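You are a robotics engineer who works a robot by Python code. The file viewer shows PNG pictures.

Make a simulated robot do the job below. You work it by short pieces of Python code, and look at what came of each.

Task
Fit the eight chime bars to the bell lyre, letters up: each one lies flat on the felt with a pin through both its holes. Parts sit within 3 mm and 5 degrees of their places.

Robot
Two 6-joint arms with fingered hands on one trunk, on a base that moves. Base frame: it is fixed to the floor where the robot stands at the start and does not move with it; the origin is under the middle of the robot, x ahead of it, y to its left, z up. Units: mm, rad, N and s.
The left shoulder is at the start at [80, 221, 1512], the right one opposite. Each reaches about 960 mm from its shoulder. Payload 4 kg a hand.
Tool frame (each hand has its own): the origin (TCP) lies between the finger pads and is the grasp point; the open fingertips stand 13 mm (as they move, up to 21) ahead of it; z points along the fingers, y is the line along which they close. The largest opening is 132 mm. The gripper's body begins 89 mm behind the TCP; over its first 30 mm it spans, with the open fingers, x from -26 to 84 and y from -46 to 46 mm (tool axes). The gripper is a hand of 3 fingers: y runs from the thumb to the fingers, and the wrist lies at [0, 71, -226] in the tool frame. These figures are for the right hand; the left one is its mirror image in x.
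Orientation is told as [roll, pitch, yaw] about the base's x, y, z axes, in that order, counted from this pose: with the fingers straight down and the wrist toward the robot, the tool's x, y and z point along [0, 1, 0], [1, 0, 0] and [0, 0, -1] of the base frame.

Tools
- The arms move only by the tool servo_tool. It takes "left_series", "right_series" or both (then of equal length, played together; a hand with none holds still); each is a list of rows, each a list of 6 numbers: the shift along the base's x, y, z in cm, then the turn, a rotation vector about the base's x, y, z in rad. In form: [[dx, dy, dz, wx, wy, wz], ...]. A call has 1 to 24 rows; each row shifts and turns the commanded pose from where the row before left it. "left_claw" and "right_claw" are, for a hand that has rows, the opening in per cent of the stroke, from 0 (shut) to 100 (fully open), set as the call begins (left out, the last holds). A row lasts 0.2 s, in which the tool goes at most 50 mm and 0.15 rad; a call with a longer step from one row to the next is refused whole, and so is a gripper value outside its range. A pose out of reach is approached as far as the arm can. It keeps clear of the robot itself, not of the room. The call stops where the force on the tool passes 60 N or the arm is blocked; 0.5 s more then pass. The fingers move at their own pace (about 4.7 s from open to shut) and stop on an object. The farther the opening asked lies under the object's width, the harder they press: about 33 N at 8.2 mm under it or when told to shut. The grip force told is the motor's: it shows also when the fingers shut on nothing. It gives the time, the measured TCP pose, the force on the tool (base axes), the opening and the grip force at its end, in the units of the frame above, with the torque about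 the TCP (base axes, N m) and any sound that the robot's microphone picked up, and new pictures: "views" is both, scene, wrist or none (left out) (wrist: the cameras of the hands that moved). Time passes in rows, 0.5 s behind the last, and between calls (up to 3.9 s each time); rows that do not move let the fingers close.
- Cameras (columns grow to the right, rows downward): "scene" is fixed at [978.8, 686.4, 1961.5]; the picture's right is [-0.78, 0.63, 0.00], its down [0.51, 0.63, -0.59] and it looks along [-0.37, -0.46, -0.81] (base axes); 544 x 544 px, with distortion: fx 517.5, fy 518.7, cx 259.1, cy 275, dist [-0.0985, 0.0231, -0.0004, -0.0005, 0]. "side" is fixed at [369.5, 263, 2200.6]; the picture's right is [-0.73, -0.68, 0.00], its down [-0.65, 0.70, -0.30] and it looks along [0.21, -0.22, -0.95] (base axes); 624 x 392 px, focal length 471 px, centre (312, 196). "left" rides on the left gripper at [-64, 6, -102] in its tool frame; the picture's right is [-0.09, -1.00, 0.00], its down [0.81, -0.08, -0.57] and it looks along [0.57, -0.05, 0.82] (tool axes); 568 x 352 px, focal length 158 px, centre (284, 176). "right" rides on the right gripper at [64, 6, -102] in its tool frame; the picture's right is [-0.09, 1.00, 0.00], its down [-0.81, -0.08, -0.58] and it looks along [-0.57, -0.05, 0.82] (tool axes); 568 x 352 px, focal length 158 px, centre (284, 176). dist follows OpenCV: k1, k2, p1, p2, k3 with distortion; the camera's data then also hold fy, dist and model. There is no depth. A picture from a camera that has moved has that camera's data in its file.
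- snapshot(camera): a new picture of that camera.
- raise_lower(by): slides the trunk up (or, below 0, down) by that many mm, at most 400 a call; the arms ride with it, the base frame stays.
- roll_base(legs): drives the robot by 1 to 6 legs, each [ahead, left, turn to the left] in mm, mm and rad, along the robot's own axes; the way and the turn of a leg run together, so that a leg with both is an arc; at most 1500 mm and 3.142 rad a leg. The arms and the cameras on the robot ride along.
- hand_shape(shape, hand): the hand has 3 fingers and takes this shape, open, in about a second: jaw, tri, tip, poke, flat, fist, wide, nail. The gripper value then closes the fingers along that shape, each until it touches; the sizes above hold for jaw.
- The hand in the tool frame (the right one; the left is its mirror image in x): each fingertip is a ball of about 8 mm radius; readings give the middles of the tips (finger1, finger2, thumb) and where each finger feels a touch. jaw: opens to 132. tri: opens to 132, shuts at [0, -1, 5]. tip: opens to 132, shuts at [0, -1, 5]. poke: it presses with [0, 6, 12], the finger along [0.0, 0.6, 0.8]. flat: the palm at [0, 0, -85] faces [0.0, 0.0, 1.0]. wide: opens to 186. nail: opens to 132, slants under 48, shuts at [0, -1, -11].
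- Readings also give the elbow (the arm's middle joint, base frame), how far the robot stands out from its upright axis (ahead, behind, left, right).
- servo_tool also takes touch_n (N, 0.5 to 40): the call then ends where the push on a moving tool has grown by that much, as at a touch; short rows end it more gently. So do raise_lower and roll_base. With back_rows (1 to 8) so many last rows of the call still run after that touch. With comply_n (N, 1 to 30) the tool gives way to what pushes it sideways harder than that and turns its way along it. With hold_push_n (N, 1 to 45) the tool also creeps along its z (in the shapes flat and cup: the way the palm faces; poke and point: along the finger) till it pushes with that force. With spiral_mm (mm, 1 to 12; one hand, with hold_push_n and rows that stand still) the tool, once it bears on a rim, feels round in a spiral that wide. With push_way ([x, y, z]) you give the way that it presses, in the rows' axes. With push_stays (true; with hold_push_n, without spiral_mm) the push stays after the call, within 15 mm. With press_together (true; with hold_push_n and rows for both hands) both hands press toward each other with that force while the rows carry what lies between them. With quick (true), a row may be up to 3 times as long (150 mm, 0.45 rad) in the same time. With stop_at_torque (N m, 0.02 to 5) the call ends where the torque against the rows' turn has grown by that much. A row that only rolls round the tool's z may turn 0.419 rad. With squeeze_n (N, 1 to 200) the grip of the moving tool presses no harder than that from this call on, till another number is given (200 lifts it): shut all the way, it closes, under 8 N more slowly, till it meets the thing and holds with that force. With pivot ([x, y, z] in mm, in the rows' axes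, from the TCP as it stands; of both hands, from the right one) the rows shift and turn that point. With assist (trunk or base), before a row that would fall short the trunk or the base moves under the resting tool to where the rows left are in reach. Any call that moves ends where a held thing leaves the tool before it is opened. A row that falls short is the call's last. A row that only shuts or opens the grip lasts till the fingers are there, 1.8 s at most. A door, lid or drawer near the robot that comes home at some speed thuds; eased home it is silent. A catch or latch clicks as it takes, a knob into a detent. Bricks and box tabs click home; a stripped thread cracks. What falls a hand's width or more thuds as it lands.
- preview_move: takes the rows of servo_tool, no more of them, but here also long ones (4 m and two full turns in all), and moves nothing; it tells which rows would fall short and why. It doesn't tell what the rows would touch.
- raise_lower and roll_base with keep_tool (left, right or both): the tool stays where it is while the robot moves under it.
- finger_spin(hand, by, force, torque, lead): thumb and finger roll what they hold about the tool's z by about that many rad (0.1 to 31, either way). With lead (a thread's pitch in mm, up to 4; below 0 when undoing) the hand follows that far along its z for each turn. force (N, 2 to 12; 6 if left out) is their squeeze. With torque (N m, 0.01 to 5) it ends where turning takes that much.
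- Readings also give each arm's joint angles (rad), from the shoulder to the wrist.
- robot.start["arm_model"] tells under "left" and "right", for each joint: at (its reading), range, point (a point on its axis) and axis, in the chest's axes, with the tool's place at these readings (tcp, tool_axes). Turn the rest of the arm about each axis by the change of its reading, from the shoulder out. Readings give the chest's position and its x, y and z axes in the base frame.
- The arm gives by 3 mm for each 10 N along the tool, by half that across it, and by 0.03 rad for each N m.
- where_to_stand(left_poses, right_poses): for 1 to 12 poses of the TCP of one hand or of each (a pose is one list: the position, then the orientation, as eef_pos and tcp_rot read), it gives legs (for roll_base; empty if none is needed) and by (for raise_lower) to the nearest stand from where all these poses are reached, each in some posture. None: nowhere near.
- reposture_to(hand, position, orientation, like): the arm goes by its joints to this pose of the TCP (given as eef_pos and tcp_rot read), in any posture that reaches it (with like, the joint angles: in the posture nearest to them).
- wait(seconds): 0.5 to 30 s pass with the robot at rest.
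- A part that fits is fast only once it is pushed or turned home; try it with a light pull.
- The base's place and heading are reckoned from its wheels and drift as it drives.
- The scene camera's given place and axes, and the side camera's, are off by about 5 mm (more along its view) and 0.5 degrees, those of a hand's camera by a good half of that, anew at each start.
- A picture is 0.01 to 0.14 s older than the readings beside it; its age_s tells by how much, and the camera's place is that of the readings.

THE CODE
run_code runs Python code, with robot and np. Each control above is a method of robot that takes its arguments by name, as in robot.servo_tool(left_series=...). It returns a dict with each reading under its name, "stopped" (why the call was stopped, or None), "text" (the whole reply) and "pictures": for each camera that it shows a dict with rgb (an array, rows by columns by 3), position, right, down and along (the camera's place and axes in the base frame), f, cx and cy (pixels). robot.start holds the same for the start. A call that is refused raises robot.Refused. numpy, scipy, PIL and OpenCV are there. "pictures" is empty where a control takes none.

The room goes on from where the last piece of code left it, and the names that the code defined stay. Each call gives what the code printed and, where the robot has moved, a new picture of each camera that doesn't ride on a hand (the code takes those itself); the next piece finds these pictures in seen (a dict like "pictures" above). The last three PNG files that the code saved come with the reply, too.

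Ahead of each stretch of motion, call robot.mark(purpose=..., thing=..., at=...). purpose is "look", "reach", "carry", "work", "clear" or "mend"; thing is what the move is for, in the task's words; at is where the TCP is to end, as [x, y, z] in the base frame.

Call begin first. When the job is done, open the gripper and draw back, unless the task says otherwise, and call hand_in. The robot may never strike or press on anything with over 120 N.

Request:
begin()

```text
The code runs in /workdir/runs/start0.
t: 0.0
left_eef_pos: [361.5, 507.6, 982.3]
left_tcp_rot: [0.376, -0.339, -0.066]
left_force: [0.3, 0.3, -0.1]
left_moment: [0.02, 0.03, -0.01]
left_opening: 131.9
left_gripper_force: 0.0
left_shape: jaw
left_fingertips: [[-12.8, 74.2, 5.4], [12.1, 73.7, 4.2], [-0.3, -75.2, 3.8]]
left_joint angles: [0.653, -0.094, 0.0, 1.977, -0.506, -1.939, -0.7]
left_elbow: [82.1, 221.4, 1132.7]
right_eef_pos: [528.7, -683.0, 1083.0]
right_tcp_rot: [0.002, 0.002, 0.0]
right_force: [-0.3, -0.1, 0.0]
right_moment: [0.02, 0.05, 0.0]
right_opening: 132.1
right_gripper_force: 0.0
right_shape: jaw
right_fingertips: [[11.8, 74.6, 5.0], [-11.4, 74.1, 5.0], [0.2, -75.1, 4.4]]
right_joint angles: [0.728, 1.21, 0.0, 0.166, -0.468, -1.897, -0.761]
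right_elbow: [350.7, -463.6, 1414.5]
trunk travel left (down, up): [-764.0, 76.0]
robot x, y, heading: [-0.4, -0.8, -0.001]
stands out: [667.0, 290.0, 527.0, 738.0]
chest position: [3.7, -2.5, 1512.3]
chest axes: [[1.0, 0.0, -0.0023], [0.0, 1.0, 0.001], [0.0023, -0.001, 1.0]]
at 0 s; pictures: scene, side
```

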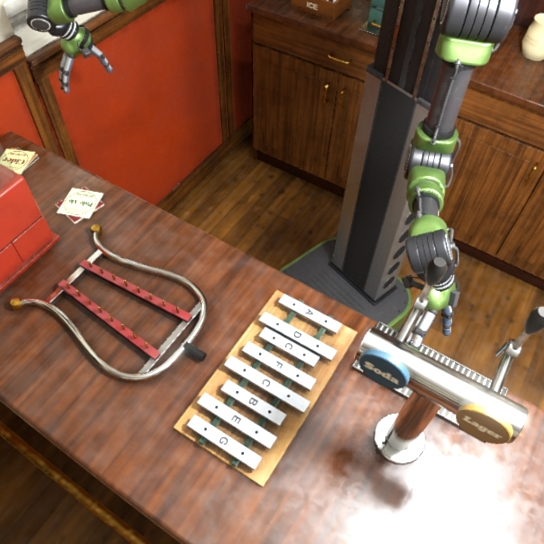

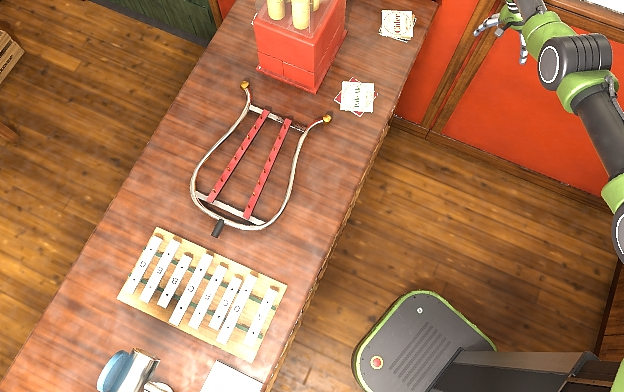

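```python
from PIL import Image
import cv2
print(robot.start.keys())
for k,v in robot.start['pictures'].items(): print(k,{a:b for a,b in v.items() if a!='rgb'})
print(robot.start['arm_model'])
P0=robot.start['pictures']
def crop(p,box,s,name):
    im=Image.fromarray(p['rgb'] if isinstance(p,dict) else p).crop(box); im=im.resize((int(im.width*s),int(im.height*s)),Image.BICUBIC); im.save(name)
crop(P0['scene'],(165,275,375,495),5,'a.png')
crop(P0['scene'],(0,210,220,400),5,'b.png')
crop(P0['side'],(100,70,350,370),4,'c.png')
```

```text
dict_keys(['stopped', 'text', 't', 'left_eef_pos', 'left_tcp_rot', 'left_force', 'left_moment', 'left_opening', 'left_gripper_force', 'left_shape', 'left_fingertips', 'left_joint angles', 'left_elbow', 'right_eef_pos', 'right_tcp_rot', 'right_force', 'right_moment', 'right_opening', 'right_gripper_force', 'right_shape', 'right_fingertips', 'right_joint angles', 'right_elbow', 'trunk travel left (down, up)', 'robot x, y, heading', 'stands out', 'chest position', 'chest axes', 'pictures', 'arm_model'])
scene {'position': array([ 978.8,  686.4, 1961.5]), 'right': array([-0.7803,  0.6254,  0.    ]), 'down': array([ 0.5052,  0.6304, -0.5894]), 'along': array([-0.3686, -0.4599, -0.8078]), 'f': 517.5, 'cx': 259.1, 'cy': 275.0, 'fy': 518.7, 'dist': array([-0.0985,  0.0231, -0.0004, -0.0005,  0.    ]), 'model': 'radial', 'age_s': 0.061}
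right {'position': array([ 536. , -619.8, 1186.5]), 'right': array([ 0.9956, -0.0943, -0.0014]), 'down': array([-0.0764, -0.8156,  0.5735]), 'along': array([-0.0553, -0.5708, -0.8192]), 'f': 158.3, 'cx': 284.0, 'cy': 176.0, 'age_s': 0.049}
left {'position': array([ 335.7,  412.1, 1050.6]), 'right': array([-0.9317, -0.0253, -0.3624]), 'down': array([-0.3117,  0.5683,  0.7615]), 'along': array([ 0.1867,  0.8225, -0.5374]), 'f': 158.3, 'cx': 284.0, 'cy': 176.0, 'age_s': 0.049}
side {'position': array([ 369.5,  263. , 2200.6]), 'right': array([-0.7332, -0.68  ,  0.    ]), 'down': array([-0.6477,  0.6984, -0.3046]), 'along': array([ 0.2071, -0.2233, -0.9525]), 'f': 471.2, 'cx': 312.0, 'cy': 196.0, 'age_s': 0.089}
{'left': {'at': [0.65328, -0.09425, 0.0, 1.97781, -0.50527, -1.93924, -0.7004], 'range': [[-1.8675, 1.8675], [-1.15192, 2.16421], [0.0, 0.0], [0.03491, 2.56563], [-2.86234, 2.86234], [-2.00713, 2.00713], [-3.00197, 3.00197]], 'point': [[76.2, 222.4, 103.7], [76.5, 222.3, 0.1], [68.3, 215.8, -111.9], [79.3, 223.5, -376.8], [171.3, 293.8, -379.1], [346.8, 428.4, -307.2], [322.7, 449.5, -369.4]], 'axis': [[-0.0023, 0.001, 1.0], [0.6078, -0.7941, 0.0022], [0.0, 0.0, 0.0], [0.6078, -0.7941, 0.0022], [-0.7549, -0.5786, -0.3089], [0.6512, -0.6048, -0.4585], [0.3451, -0.3021, 0.8886]], 'slides': [False, False, False, False, False, False, False], 'tcp': [356.6, 510.1, -528.9], 'tool_axes': [[-0.0623, 0.9373, 0.3428], [0.9392, -0.0612, 0.3378], [0.3376, 0.343, -0.8766]]}, 'right': {'at': [0.72833, 1.20986, 0.0, 0.16581, -0.46792, -1.89805, -0.76096], 'range': [[-1.8675, 1.8675], [-1.15192, 2.16421], [0.0, 0.0], [0.03491, 2.56563], [-2.86234, 2.86234], [-2.00713, 2.00713], [-3.00197, 3.00197]], 'point': [[76.2, -219.2, 104.1], [76.5, -219.3, 0.5], [155.1, -289.4, -38.9], [348.5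, -461.9, -95.5], [423.3, -528.5, -153.7], [593.6, -680.4, -198.3], [548.8, -680.5, -252.0]], 'axis': [[0.0023, -0.001, -1.0], [-0.6657, -0.7462, -0.0008], [0.0, 0.0, 0.0], [-0.6657, -0.7462, -0.0008], [0.7325, -0.6532, -0.1915], [-0.5298, -0.7238, 0.442], [-0.6401, -0.0006, -0.7683]], 'slides': [False, False, False, False, False, False, False], 'tcp': [523.7, -680.6, -424.1], 'tool_axes': [[0.0001, 1.0, -0.0008], [1.0, -0.0001, 0.0035], [0.0035, -0.0008, -1.0]]}}
at 0 s; pictures: a.png, b.png, c.png
```

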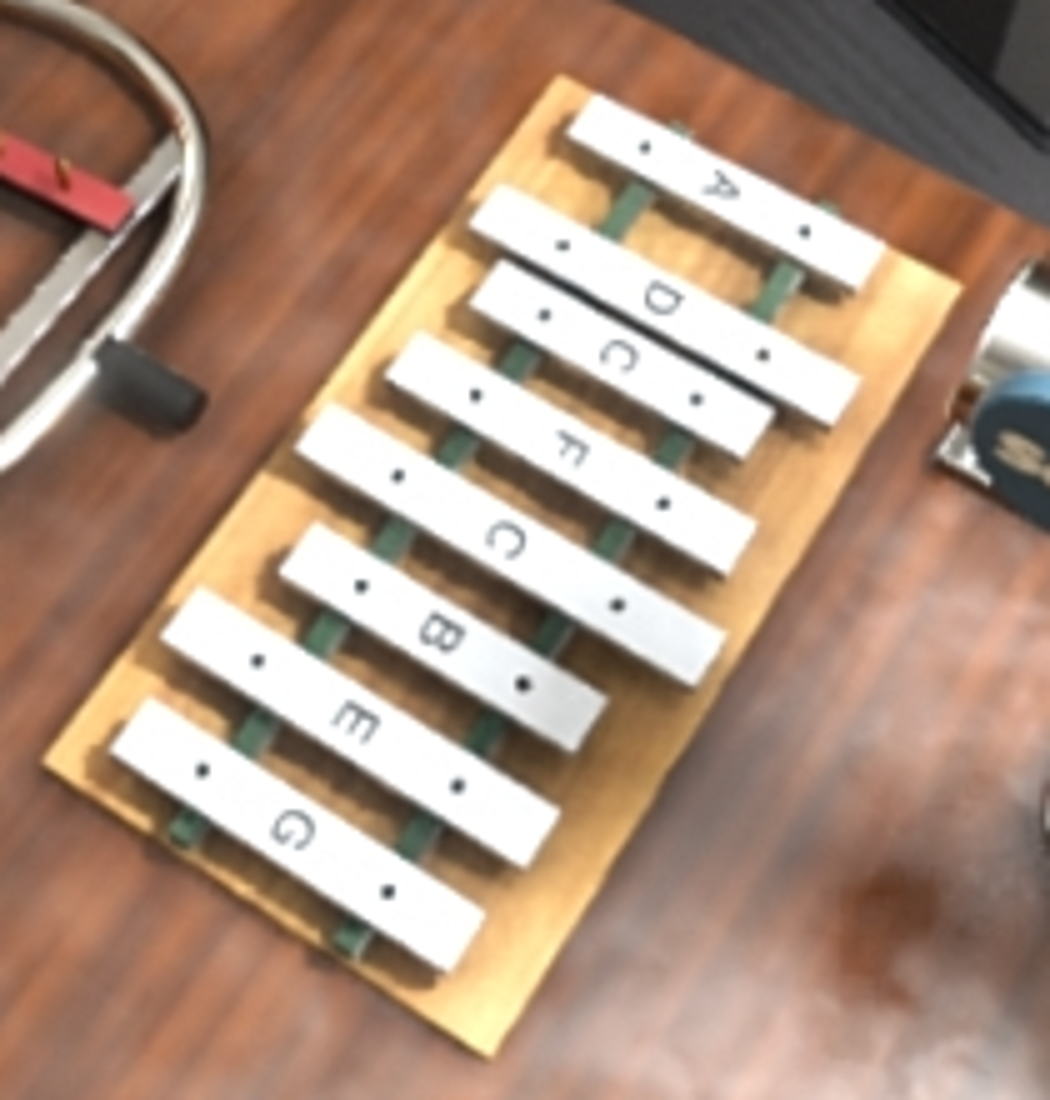

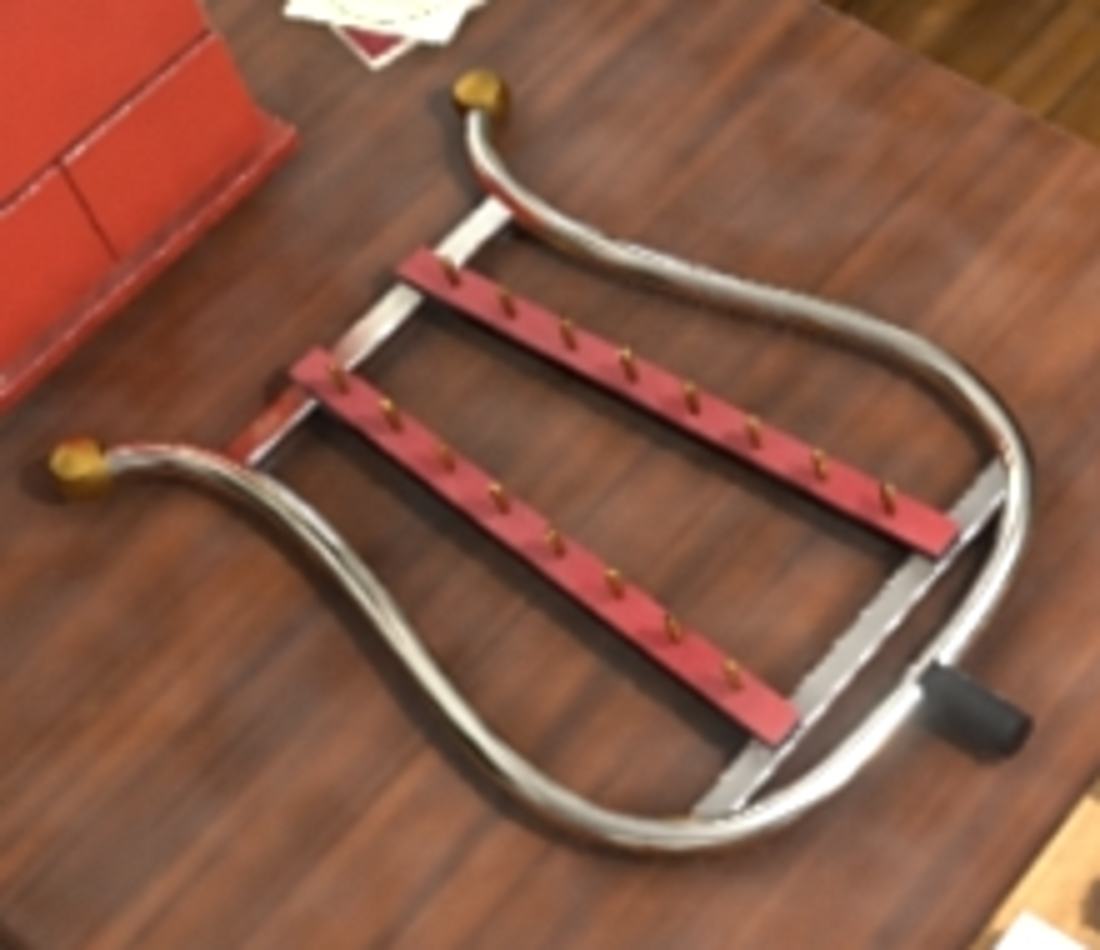

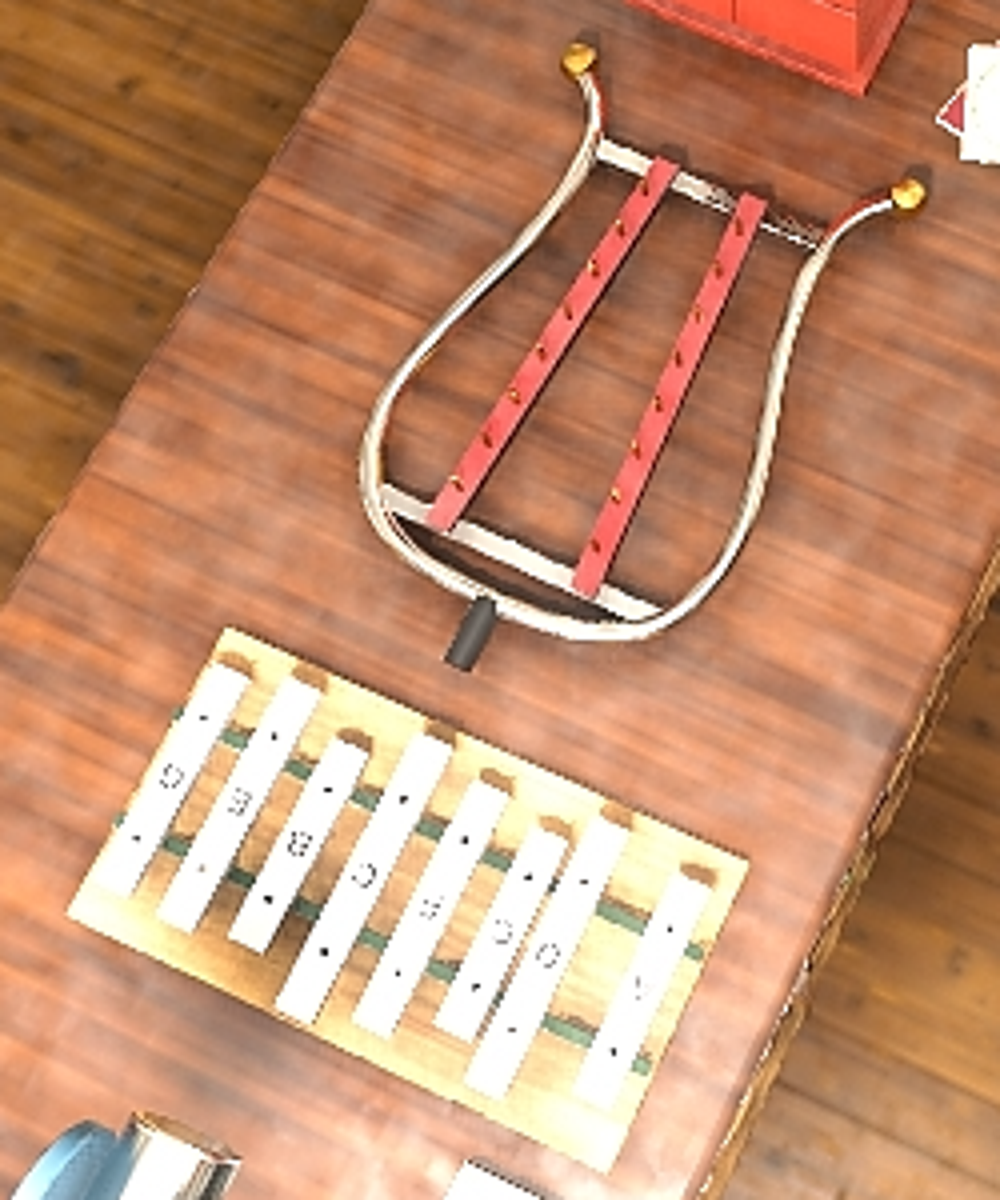

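```python
from scipy.spatial.transform import Rotation as Rot
from scipy.optimize import least_squares
np.set_printoptions(precision=2,suppress=True,linewidth=160)
def snap(c,n=1):
    ps=[robot.snapshot(camera=c)['pictures'][c] for i in range(n)]
    p=dict(ps[-1]); p['f32']=np.mean([q['rgb'].astype(np.float32) for q in ps],0); p['rgb']=np.clip(p['f32']+.5,0,255).astype(np.uint8); return p
S0=snap('scene',8); D0=snap('side',8)
def cR(p):
    R=np.array([p['right'],p['down'],p['along']],float).T
    u,s,vt=np.linalg.svd(R); return u@vt
def KK(p): return np.array([[p['f'],0,p['cx']],[0,p.get('fy',p['f']),p['cy']],[0,0,1.]])
def ray(p,uv):
    uv=np.array(uv,float).reshape(-1,1,2)
    n=cv2.undistortPoints(uv,KK(p),np.array(p.get('dist',np.zeros(5)),float)).reshape(-1,2)
    d=np.c_[n,np.ones(len(n))]@cR(p).T
    return d/np.linalg.norm(d,axis=1)[:,None]
def proj(p,X):
    X=np.array(X,float).reshape(-1,3)
    c=(X-p['position'])@cR(p)
    return cv2.projectPoints(c,np.zeros(3),np.zeros(3),KK(p),np.array(p.get('dist',np.zeros(5)),float))[0].reshape(-1,2)
def onz(p,uv,z):
    d=ray(p,uv); return p['position']+d*((z-p['position'][2])/d[:,2])[:,None]
def tri(obs):
    A=np.zeros((3,3));b=np.zeros(3)
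    for p,uv in obs:
        d=ray(p,uv)[0];M=np.eye(3)-np.outer(d,d);A+=M;b+=M@p['position']
    X=np.linalg.solve(A,b)
    return X,[float(np.linalg.norm(np.cross(X-p['position'],ray(p,uv)[0]))) for p,uv in obs]
names=['A','D','c','F','C','B','E','G']
hs=np.array([[645,148],[804,231],[563,245],[763,355],[545,315],[696,399],[476,395],[663,503],[398,475],[617,605],[361,585],[523,684],[258,661],[458,786],[202,770],[388,891]])/5+[165,275]-.5
hd=np.array([[670,929],[614,1051],[585,881],[512,1029],[529,877],[476,987],[465,839],[398,973],[403,798],[324,951],[328,790],[268,899],[274,736],[201,868],[203,717],[137,838]])/4+[100,70]-.5
def refine(p,uv,r=2):
    g=p['f32'].mean(2); out=[]
    for u,v in uv:
        i,j=int(round(v)),int(round(u)); w=g[i-r:i+r+1,j-r:j+r+1]; w=np.clip(np.median(w)-w-5,0,None)
        yy,xx=np.mgrid[i-r:i+r+1,j-r:j+r+1]; out.append([(w*xx).sum()/w.sum(),(w*yy).sum()/w.sum()])
    return np.array(out)
hs=refine(S0,hs);hd=refine(D0,hd)
H=[]
for i in range(16):
    X,e=tri([(S0,hs[i]),(D0,hd[i])]);H.append(X);print(names[i//2],X,np.round(e,1))
H=np.array(H); zt=H[:,2].mean()
for p,h in((S0,hs),(D0,hd)):
    Q=onz(p,h,zt)
    for i in range(8):
        d=Q[2*i+1]-Q[2*i];print(names[i],(Q[2*i]+Q[2*i+1])/2,round(np.linalg.norm(d),1),round(np.degrees(np.arctan2(d[1],d[0])),1))
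crop(S0,(50,250,200,370),8,'a.png');crop(D0,(195,100,305,230),8,'b.png')
Image.fromarray(np.vstack([P0['left']['rgb'],P0['right']['rgb']])).save('c.png')
```

```text
A [ 528.08  255.79 1003.7 ] [6.8 6.8]
A [ 501.96  331.29 1002.65] [7. 7.]
D [ 588.12  271.56 1003.28] [7. 7.]
D [ 556.63  364.52 1002.86] [6.9 6.9]
c [ 615.86  293.13 1003.57] [7.2 7.2]
c [ 591.71  362.08 1001.96] [6.9 6.9]
F [ 662.01  304.33 1003.26] [7.2 7.2]
F [ 633.09  389.05 1001.73] [7.1 7.1]
C [ 709.51  313.07 1003.12] [7.3 7.3]
C [ 676.03  411.09 1002.44] [7.3 7.3]
B [ 749.69  341.6  1001.93] [7.5 7.5]
B [ 725.69  413.13 1002.48] [7.4 7.4]
E [ 800.35  341.69 1003.01] [7.6 7.6]
E [ 770.67  428.95 1002.56] [7.4 7.4]
G [ 842.65  364.5  1003.83] [7.7 7.7]
G [ 815.67  444.45 1001.82] [7.6 7.6]
A [ 518.78  287.71 1002.76] 80.1 108.5
D [ 576.26  312.18 1002.76] 98.4 108.5
c [ 607.86  321.77 1002.76] 73.8 108.7
F [ 651.79  340.87 1002.76] 90.1 108.4
C [ 696.99  356.08 1002.76] 103.8 108.7
B [ 742.18  371.44 1002.76] 75.4 108.7
E [ 789.92  379.18 1002.76] 92.6 108.7
G [ 833.74  398.14 1002.76] 85.0 108.3
A [ 510.93  299.04 1002.76] 80.1 109.1
D [ 568.18  323.59 1002.76] 98.2 108.6
c [ 599.45  333.17 1002.76] 72.8 109.3
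F [ 643.04  352.27 1002.76] 89.4 108.9
C [ 688.18  367.75 1002.76] 103.7 108.8
B [ 732.72  383.09 1002.76] 75.4 108.2
E [ 780.6   391.02 1002.76] 92.0 108.6
G [ 824.05  410.26 1002.76] 84.4 108.9
at 0 s; pictures: a.png, b.png, c.png
```

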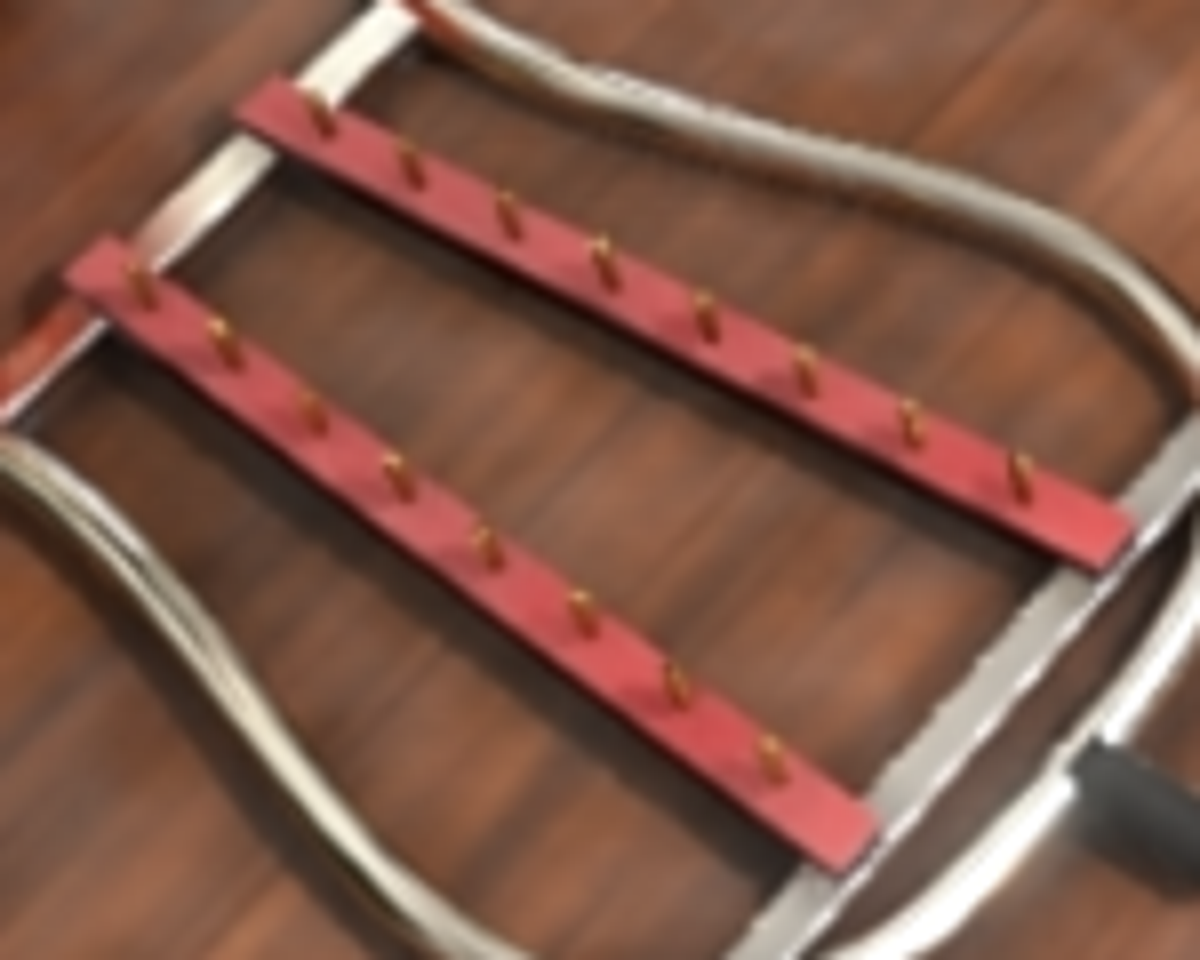

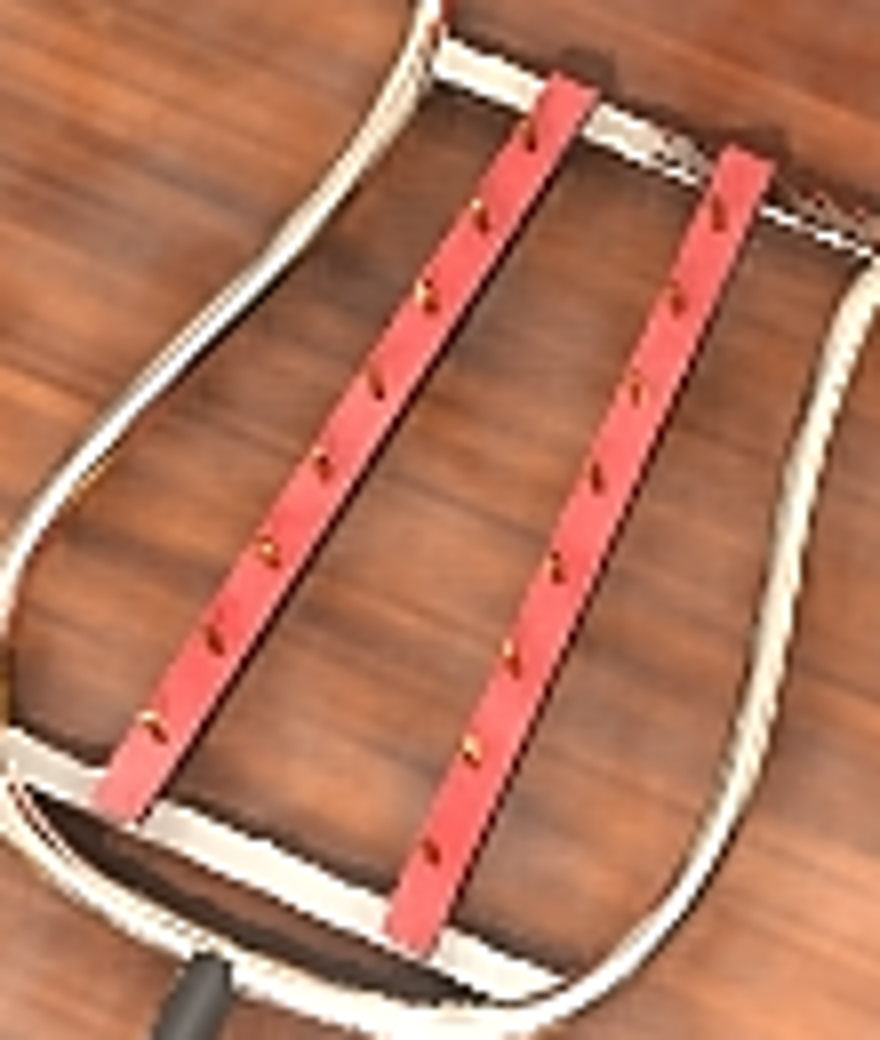

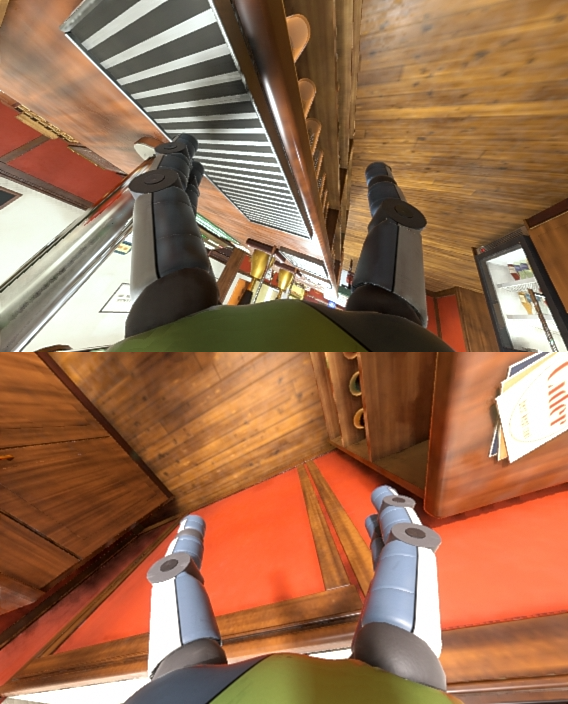

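```python
# pin bases, from long (C) to short (c); near rail (robot side) then far rail
ps_n=np.array([[1023,495],[915,440],[811,386],[710,334],[612,282],[515,231],[419,181],[328,131]])/8+[50,250]-.5
ps_f=np.array([[777,777],[682,702],[589,631],[496,561],[406,492],[319,427],[234,363],[149,300]])/8+[50,250]-.5
pd_n=np.array([[434,860],[476,758],[516,666],[558,576],[599,485],[640,397],[680,307],[720,223]])/8+[195,100]-.5
pd_f=np.array([[159,735],[216,646],[271,558],[325,471],[378,388],[431,305],[484,223],[534,142]])/8+[195,100]-.5
PN=[];PF=[]
for i in range(8):
    a,e=tri([(S0,ps_n[i]),(D0,pd_n[i])]);b,f=tri([(S0,ps_f[i]),(D0,pd_f[i])]);PN.append(a);PF.append(b)
    d=b-a;print(a,b,np.round(e[0],1),np.linalg.norm(d[:2]).round(1),np.degrees(np.arctan2(d[1],d[0])).round(1))
PN=np.array(PN);PF=np.array(PF)
bs=np.array([[560,75],[962,288],[492,1057],[45,762]])/5+[165,275]-.5
bd=np.array([[749,861],[607,1173],[67,914],[227,628]])/4+[100,70]-.5
for a,b in zip(bs,bd): print('board',tri([(S0,a),(D0,b)]))
def topview(p,z,x0,x1,y0,y1,s):
    xs=np.arange(x1,x0,-1/s);ys=np.arange(y1,y0,-1/s)
    Y,X=np.meshgrid(ys,xs);Pt=np.c_[X.ravel(),Y.ravel(),np.full(X.size,z)]
    c=(Pt-p['position'])@cR(p); n=c[:,:2]/c[:,2:]
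    if 'dist' in p:
        k=p['dist'];r2=(n**2).sum(1);x,y=n.T;q=1+k[0]*r2+k[1]*r2**2
        n=np.c_[x*q+2*k[2]*x*y+k[3]*(r2+2*x*x),y*q+k[2]*(r2+2*y*y)+2*k[3]*x*y]
    uv=n*[p['f'],p.get('fy',p['f'])]+[p['cx'],p['cy']]; uv[c[:,2]<1]=-10
    uv=uv.reshape(*X.shape,2).astype(np.float32)
    return cv2.remap(p['rgb'],uv[...,0],uv[...,1],cv2.INTER_CUBIC)
def grid(im,x0,x1,y0,y1,s,st=100):
    im=im.copy()
    for x in range(int(np.ceil(x0/st))*st,x1,st):
        v=int((x1-x)*s);cv2.line(im,(0,v),(im.shape[1],v),(0,255,255),1);cv2.putText(im,str(x),(2,v-2),0,.45,(255,255,0),1)
    for y in range(int(np.ceil(y0/st))*st,y1,st):
        u=int((y1-y)*s);cv2.line(im,(u,0),(u,im.shape[0]),(0,255,255),1);cv2.putText(im,str(y),(u+2,12),0,.45,(255,255,0),1)
    return im
A=(100,1150,-700,800,.8)
Image.fromarray(grid(topview(S0,978,*A),*A)).save('a.png');Image.fromarray(grid(topview(D0,978,*A),*A)).save('b.png')
A=(-400,700,-500,500,.8)
Image.fromarray(grid(topview(D0,200,*A),*A)).save('c.png')
print('soda',tri([(S0,[383,369]),(D0,[113,371])]))
```

```text
[ 737.77  112.53 1002.71] [ 836.49  144.59 1002.44] 8.0 103.8 18.0
[ 751.96   78.67 1003.36] [ 844.89  110.01 1003.31] 7.1 98.1 18.6
[ 765.13   46.42 1004.34] [ 853.73   75.65 1003.78] 7.4 93.3 18.3
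[ 777.97   13.48 1003.73] [ 862.83   41.1  1004.42] 7.7 89.2 18.0
[ 790.88  -19.5  1003.89] [ 871.47    7.09 1005.34] 7.5 84.9 18.3
[ 803.7   -52.63 1003.6 ] [ 880.44  -27.39 1004.96] 7.7 80.8 18.2
[ 817.07  -86.21 1003.54] [ 889.36  -62.19 1004.43] 7.4 76.2 18.4
[ 829.34 -118.96 1003.68] [ 898.64  -96.41 1005.02] 7.6 72.9 18.0
board (array([523.36, 191.43, 982.8 ]), [6.1314753306613765, 6.131475330661365])
board (array([456.52, 386.22, 979.38]), [6.316075207248249, 6.316075207248215])
board (array([819.8 , 510.06, 977.96]), [6.947125292364025, 6.9471252923639355])
board (array([885.93, 315.95, 981.77]), [7.5809008298352225, 7.58090082983524])
soda (array([ 617.46,  543.18, 1257.76]), [6.7791591084251515, 6.77915910842481])
at 0 s; pictures: a.png, b.png, c.png
```

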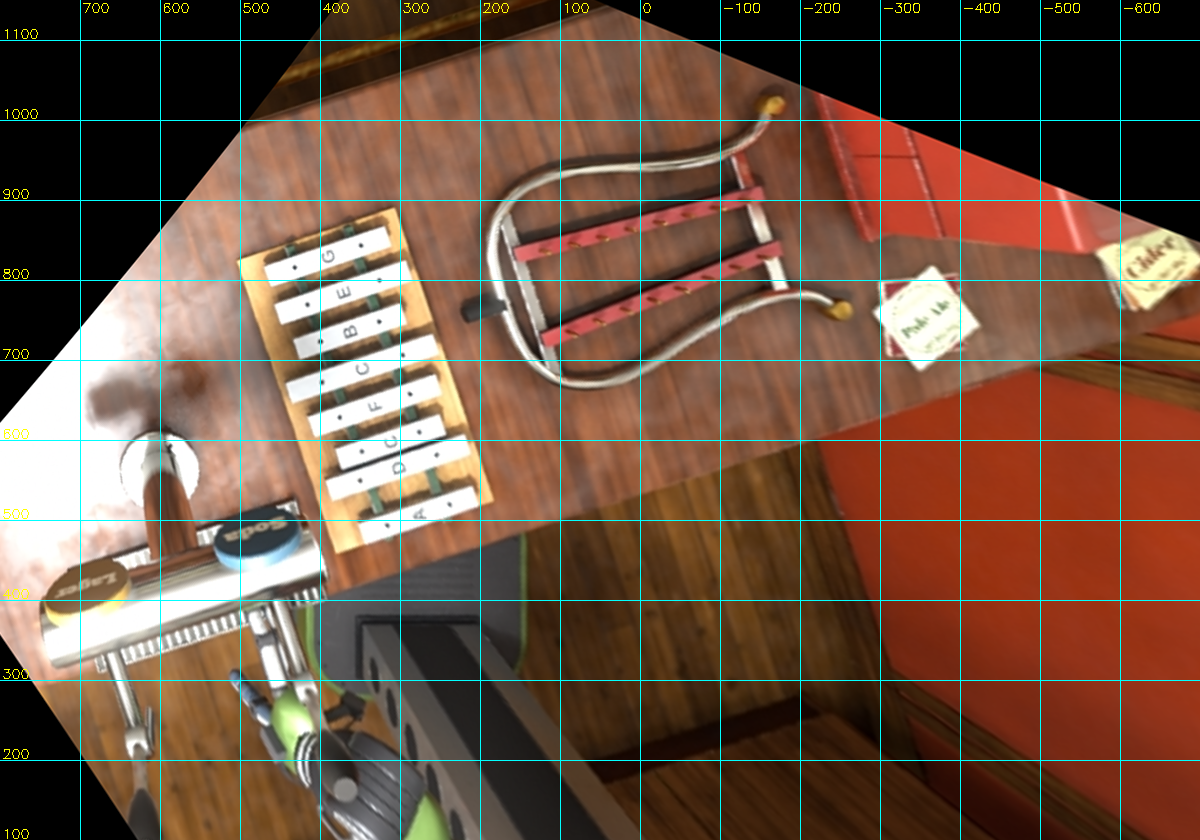

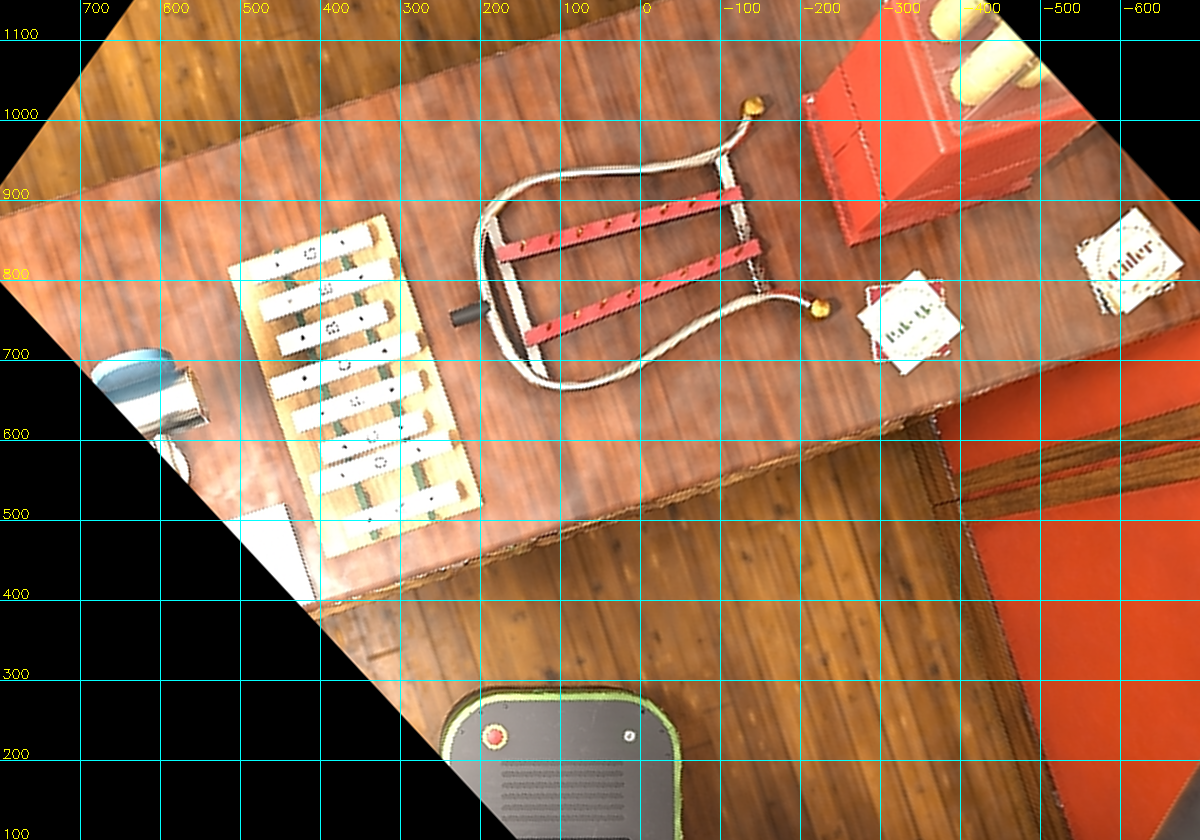

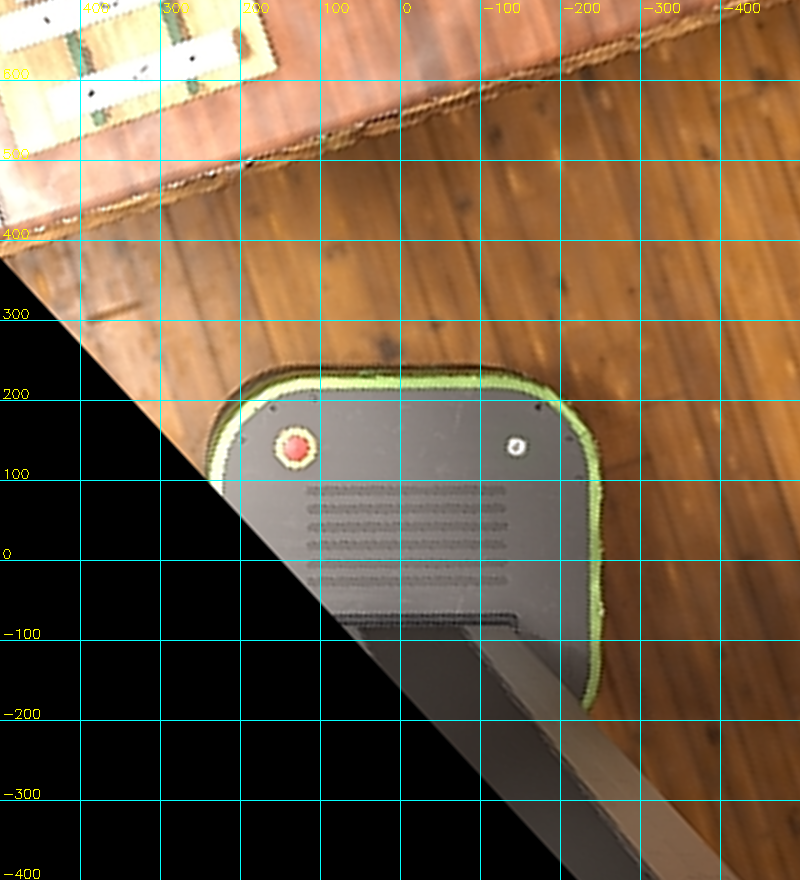

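```python
AM=robot.start['arm_model']
R0=np.array([[0,1,0],[1,0,0],[0,0,-1.]]).T
def Rz(a): return Rot.from_rotvec([0,0,a]).as_matrix()
def Rtool(rpy): return Rot.from_euler('xyz',rpy).as_matrix()@R0
def rod(a,t):
    K=np.array([[0,-a[2],a[1]],[a[2],0,-a[0]],[-a[1],a[0],0]]);return np.eye(3)+np.sin(t)*K+(1-np.cos(t))*K@K
MM={h:{k:np.array(v,float) for k,v in AM[h].items()} for h in AM}
JI=[0,1,3,4,5,6]
def fk(h,q):
    m=MM[h];R=np.eye(3);t=np.zeros(3);pts=[];axs=[]
    for k,j in enumerate(JI):
        a=m['axis'][j]/np.linalg.norm(m['axis'][j]);p=m['point'][j]
        pts.append(R@p+t);axs.append(R@a)
        Rj=rod(a,q[k]-m['at'][j]);t=R@(p-Rj@p)+t;R=R@Rj
    return R@m['tcp']+t,R@m['tool_axes'].T,np.array(pts),np.array(axs)
def ik(h,p,R,q0):
    q=np.array(q0,float)
    for it in range(40):
        t,Rq,pts,axs=fk(h,q);E=R@Rq.T
        e=np.r_[(p-t)/300,.5*np.array([E[2,1]-E[1,2],E[0,2]-E[2,0],E[1,0]-E[0,1]])]
        J=np.vstack([np.cross(axs,t-pts).T/300,axs.T])
        if np.linalg.norm(e)<1e-3:break
        d=J.T@np.linalg.solve(J@J.T+1e-4*np.eye(6),e);q+=d*min(1,.4/np.abs(d).max())
    rg=MM[h]['range'][JI]
    return q,np.linalg.norm(e),np.minimum(q-rg[:,0],rg[:,1]-q).min(),np.linalg.svd(J)[1][-1]
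TH=np.radians(18.4);U=np.array([np.cos(TH),np.sin(TH),0]);V=np.array([-np.sin(TH),np.cos(TH),0]);Z=np.array([0,0,1.])
def uv(X): X=np.array(X);return np.stack([X@U,X@V,X[...,2]],-1)
def W(u,v,z): return u*U+v*V+z*Z
BC={n:(H[2*i]+H[2*i+1])/2 for i,n in enumerate(names)}
scale='CDEFGABc';LC={n:(PN[i]+PF[i])/2 for i,n in enumerate(scale)}
for n in scale: print(n,uv(BC[n]),uv(LC[n]))
def follow(h,base,way,q):
    bu,bv,hd_,tz=base;o=W(bu,bv,1512+tz);Rb=Rz(hd_);o=o+Rb@[3.7,-2.5,0];res=[]
    for (p0,y0),(p1,y1) in zip(way[:-1],way[1:]):
        for s in np.linspace(0,1,4)[1:]:
            q,e,m,sv=ik(h,Rb.T@(p0+(p1-p0)*s-o),Rb.T@Rz(y0+(y1-y0)*s)@R0,q);res.append((e,m,sv,*q))
    return np.array(res)
import itertools,time
t0=time.time();out=[]
qr=MM['right']['at'][JI]
for (yp,yl) in ((0,-90),(0,90),(-180,-90),(180,90)):
  best=[]
  for bu,bv,hd_,tz in itertools.product((0,80,160),(0,80),(35,55),(-120,-20,70)):
    base=(bu,bv,np.radians(hd_),tz)
    a,b=TH+np.radians(yp),TH+np.radians(yl)
    st=W(bu,bv,tz)+Rz(base[2])@np.array([528.7,-683,1083])
    way=[(st,base[2]),(BC['F']+60*Z,(base[2]+a)/2),(BC['F']+60*Z,a),(BC['G'],a),(BC['G']+60*Z,a),(LC['B']+60*Z,b),(LC['B'],b),(LC['C'],b),(BC['A'],a),(BC['c'],b),(LC['c']+60*Z,a),(LC['c'],a)]
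    r=follow('right',base,way,qr)[5:]
    if r[:,0].max()<2e-3: best.append((round(r[:,1].min(),2),round(r[:,2].min(),2),bu,bv,hd_,tz))
  print(yp,yl,sorted(best,reverse=True)[:12],time.time()-t0)
```

```text
C [ 771.64  124.9  1002.78] [ 787.47 -126.47 1002.57]
D [ 643.5   121.11 1003.07] [ 787.38 -162.5  1003.34]
E [ 866.98  117.67 1002.78] [ 787.31 -197.58 1004.06]
F [ 723.88  124.57 1002.49] [ 787.07 -233.06 1004.08]
G [ 914.44  122.07 1002.82] [ 786.72 -268.24 1004.62]
A [ 581.34  115.97 1003.17] [ 786.39 -303.76 1004.28]
B [ 819.09  125.22 1002.2 ] [ 786.17 -339.73 1003.99]
c [ 676.33  120.27 1002.77] [ 785.83 -374.9  1004.35]
0 -90 [(np.float64(-1.7), np.float64(0.16), 160, 80, 55, -20), (np.float64(-1.79), np.float64(0.19), 160, 0, 55, -120), (np.float64(-1.88), np.float64(0.23), 160, 80, 55, -120)] 2.325777769088745
0 90 [(np.float64(-1.69), np.float64(0.16), 160, 80, 55, -20), (np.float64(-1.73), np.float64(0.19), 160, 0, 55, -120), (np.float64(-1.87), np.float64(0.23), 160, 80, 55, -120)] 4.496333837509155
-180 -90 [(np.float64(-1.72), np.float64(0.09), 160, 80, 55, 70), (np.float64(-1.88), np.float64(0.1), 160, 0, 55, 70), (np.float64(-1.94), np.float64(0.11), 160, 0, 55, -20), (np.float64(-1.96), np.float64(0.09), 160, 80, 55, -20), (np.float64(-2.17), np.float64(0.08), 160, 80, 55, -120), (np.float64(-3.95), np.float64(0.08), 80, 80, 55, 70), (np.float64(-3.96), np.float64(0.08), 80, 80, 55, -20), (np.float64(-4.17), np.float64(0.09), 160, 80, 35, 70), (np.float64(-4.19), np.float64(0.1), 160, 80, 35, -20), (np.float64(-4.23), np.float64(0.08), 80, 0, 55, 70), (np.float64(-4.26), np.float64(0.09), 80, 0, 55, -20), (np.float64(-4.28), np.float64(0.1), 160, 80, 35, -120)] 5.740158557891846
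180 90 [(np.float64(-1.44), np.float64(0.05), 160, 0, 35, 70), (np.float64(-1.47), np.float64(0.08), 80, 0, 55, 70), (np.float64(-1.55), np.float64(0.09), 160, 80, 35, 70), (np.float64(-1.59), np.float64(0.1), 160, 0, 55, 70), (np.float64(-1.63), np.float64(0.13), 160, 0, 35, -20), (np.float64(-1.69), np.float64(0.1), 80, 0, 55, -20), (np.float64(-1.69), np.float64(0.1), 0, 0, 55, -120), (np.float64(-1.72), np.float64(0.09), 160, 80, 55, 70), (np.float64(-1.77), np.float64(0.11), 160, 0, 35, -120), (np.float64(-1.77), np.float64(0.1), 160, 80, 35, -20), (np.float64(-1.82), np.float64(0.11), 160, 0, 55, -20), (np.float64(-1.82), np.float64(0.07), 0, 80, 55, -120)] 6.7651307582855225
at 0 s; pictures: none, as the robot has not moved
```

```python
rng=np.random.default_rng(0)
def allik(h,p,R,n=10):
    rg=MM[h]['range'][JI];sols=[]
    for i in range(n):
        q,e,m,sv=ik(h,p,R,rng.uniform(rg[:,0],rg[:,1])*.8)
        q=(q+np.pi)%(2*np.pi)-np.pi;m=np.minimum(q-rg[:,0],rg[:,1]-q).min()
        if e<2e-3 and m>0 and not any(np.abs(q-s[0]).max()<.05 for s in sols): sols.append((q,m,sv))
    return sols
for dz in (-580,-480):
  for r in (450,600,700,780):
    for yaw in (-135,-90,-45,0,45,90,135,180):
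        s=allik('right',np.array([76+r,-219,dz]),Rz(np.radians(yaw))@R0)
        print(dz,r,yaw,[(list(np.round(a,2).tolist()),round(float(b),2),round(float(c),2)) for a,b,c in s])
print(fk('right',np.zeros(6)))
```

```text
-580 450 -135 [([0.12, 0.05, 1.68, -2.59, 1.3, -0.94], 0.28, 0.5), ([0.12, 0.05, 1.68, 0.55, -1.3, 2.2], 0.71, 0.5)]
-580 450 -90 [([0.15, 0.2, 1.5, -2.44, 1.77, -1.61], 0.24, 0.52), ([0.15, 0.2, 1.5, 0.7, -1.77, 1.53], 0.24, 0.52)]
-580 450 -45 []
-580 450 0 []
-580 450 45 []
-580 450 90 [([-0.16, 0.2, 1.5, -0.7, -1.77, -1.53], 0.24, 0.51), ([-0.16, 0.2, 1.5, 2.44, 1.77, 1.61], 0.24, 0.51)]
-580 450 135 [([-0.13, 0.05, 1.68, -0.55, -1.3, -2.2], 0.71, 0.51), ([-0.13, 0.05, 1.68, 2.59, 1.3, 0.94], 0.27, 0.51)]
-580 450 180 []
-580 600 -135 [([0.09, 0.49, 1.07, 0.58, -1.14, 2.13], 0.87, 0.36), ([0.09, 0.49, 1.07, -2.57, 1.14, -1.01], 0.3, 0.36)]
-580 600 -90 [([0.12, 0.71, 0.69, -2.45, 1.52, -1.77], 0.42, 0.2), ([0.12, 0.71, 0.69, 0.69, -1.52, 1.37], 0.49, 0.2)]
-580 600 -45 []
-580 600 0 []
-580 600 45 []
-580 600 90 [([-0.12, 0.71, 0.69, -0.69, -1.52, -1.37], 0.49, 0.2), ([-0.12, 0.71, 0.69, 2.45, 1.52, 1.77], 0.41, 0.2)]
-580 600 135 [([-0.09, 0.49, 1.07, -0.57, -1.14, -2.13], 0.87, 0.36), ([-0.09, 0.49, 1.07, 2.57, 1.14, 1.01], 0.3, 0.36)]
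-580 600 180 []
-580 700 -135 []
-580 700 -90 []
-580 700 -45 []
-580 700 0 []
-580 700 45 []
-580 700 90 []
-580 700 135 []
-580 700 180 []
-580 780 -135 []
-580 780 -90 []
-580 780 -45 []
-580 780 0 []
-580 780 45 []
-580 780 90 []
-580 780 135 []
-580 780 180 []
-480 450 -135 [([0.12, 0.1, 1.91, 0.53, -1.55, 2.35], 0.46, 0.57), ([0.12, 0.1, 1.91, -2.61, 1.55, -0.79], 0.25, 0.57)]
-480 450 -90 [([0.15, 0.24, 1.74, -2.38, 1.98, -1.41], 0.03, 0.58), ([0.15, 0.24, 1.74, 0.76, -1.98, 1.73], 0.03, 0.58)]
-480 450 -45 []
-480 450 0 []
-480 450 45 []
-480 450 90 [([-0.16, 0.24, 1.74, 2.38, 1.98, 1.41], 0.03, 0.58), ([-0.16, 0.24, 1.74, -0.76, -1.98, -1.73], 0.03, 0.58)]
-480 450 135 [([-0.13, 0.11, 1.91, 2.61, 1.55, 0.79], 0.25, 0.57), ([-0.13, 0.11, 1.91, -0.53, -1.55, -2.35], 0.46, 0.57)]
-480 450 180 []
-480 600 -135 [([0.09, 0.5, 1.35, 0.53, -1.38, 2.29], 0.63, 0.47), ([0.09, 0.49, 1.35, -2.61, 1.38, -0.85], 0.25, 0.47)]
-480 600 -90 [([0.12, 0.66, 1.07, -2.43, 1.77, -1.55], 0.24, 0.35), ([0.12, 0.66, 1.07, 0.71, -1.77, 1.59], 0.24, 0.35)]
-480 600 -45 []
-480 600 0 []
-480 600 45 []
-480 600 90 [([-0.12, 0.66, 1.07, -0.71, -1.77, -1.59], 0.24, 0.35), ([-0.12, 0.66, 1.07, 2.43, 1.77, 1.56], 0.24, 0.35)]
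-480 600 135 [([-0.09, 0.5, 1.35, -0.53, -1.38, -2.29], 0.62, 0.46), ([-0.09, 0.5, 1.35, 2.62, 1.38, 0.85], 0.25, 0.46)]
-480 600 180 []
-480 700 -135 [([0.08, 0.86, 0.7, 0.57, -1.13, 2.15], 0.67, 0.2), ([0.08, 0.86, 0.7, -2.57, 1.13, -0.99], 0.29, 0.2)]
-480 700 -90 []
-480 700 -45 []
-480 700 0 []
-480 700 45 []
-480 700 90 []
-480 700 135 [([-0.08, 0.86, 0.7, -0.57, -1.13, -2.15], 0.67, 0.2), ([-0.08, 0.86, 0.7, 2.57, 1.13, 0.99], 0.29, 0.2)]
-480 700 180 []
-480 780 -135 []
-480 780 -90 []
-480 780 -45 []
-480 780 0 []
-480 780 45 []
-480 780 90 []
-480 780 135 []
-480 780 180 []
(array([ 169.54, -220.15, -934.45]), array([[ 0.  ,  0.76,  0.64],
       [ 1.  ,  0.  , -0.  ],
       [-0.  ,  0.64, -0.76]]), array([[  76.2 , -219.2 ,  104.1 ],
       [  76.48, -219.26,    0.5 ],
       [ 115.35, -219.67, -374.39],
       [  77.66, -219.72, -483.93],
       [  78.13, -219.93, -716.44],
       [  78.31, -220.06, -786.38]]), array([[ 0., -0., -1.],
       [-0., -1.,  0.],
       [-0., -1.,  0.],
       [ 0., -0., -1.],
       [-0., -1.,  0.],
       [ 0., -0., -1.]]))
at 0 s; pictures: none, as the robot has not moved
```

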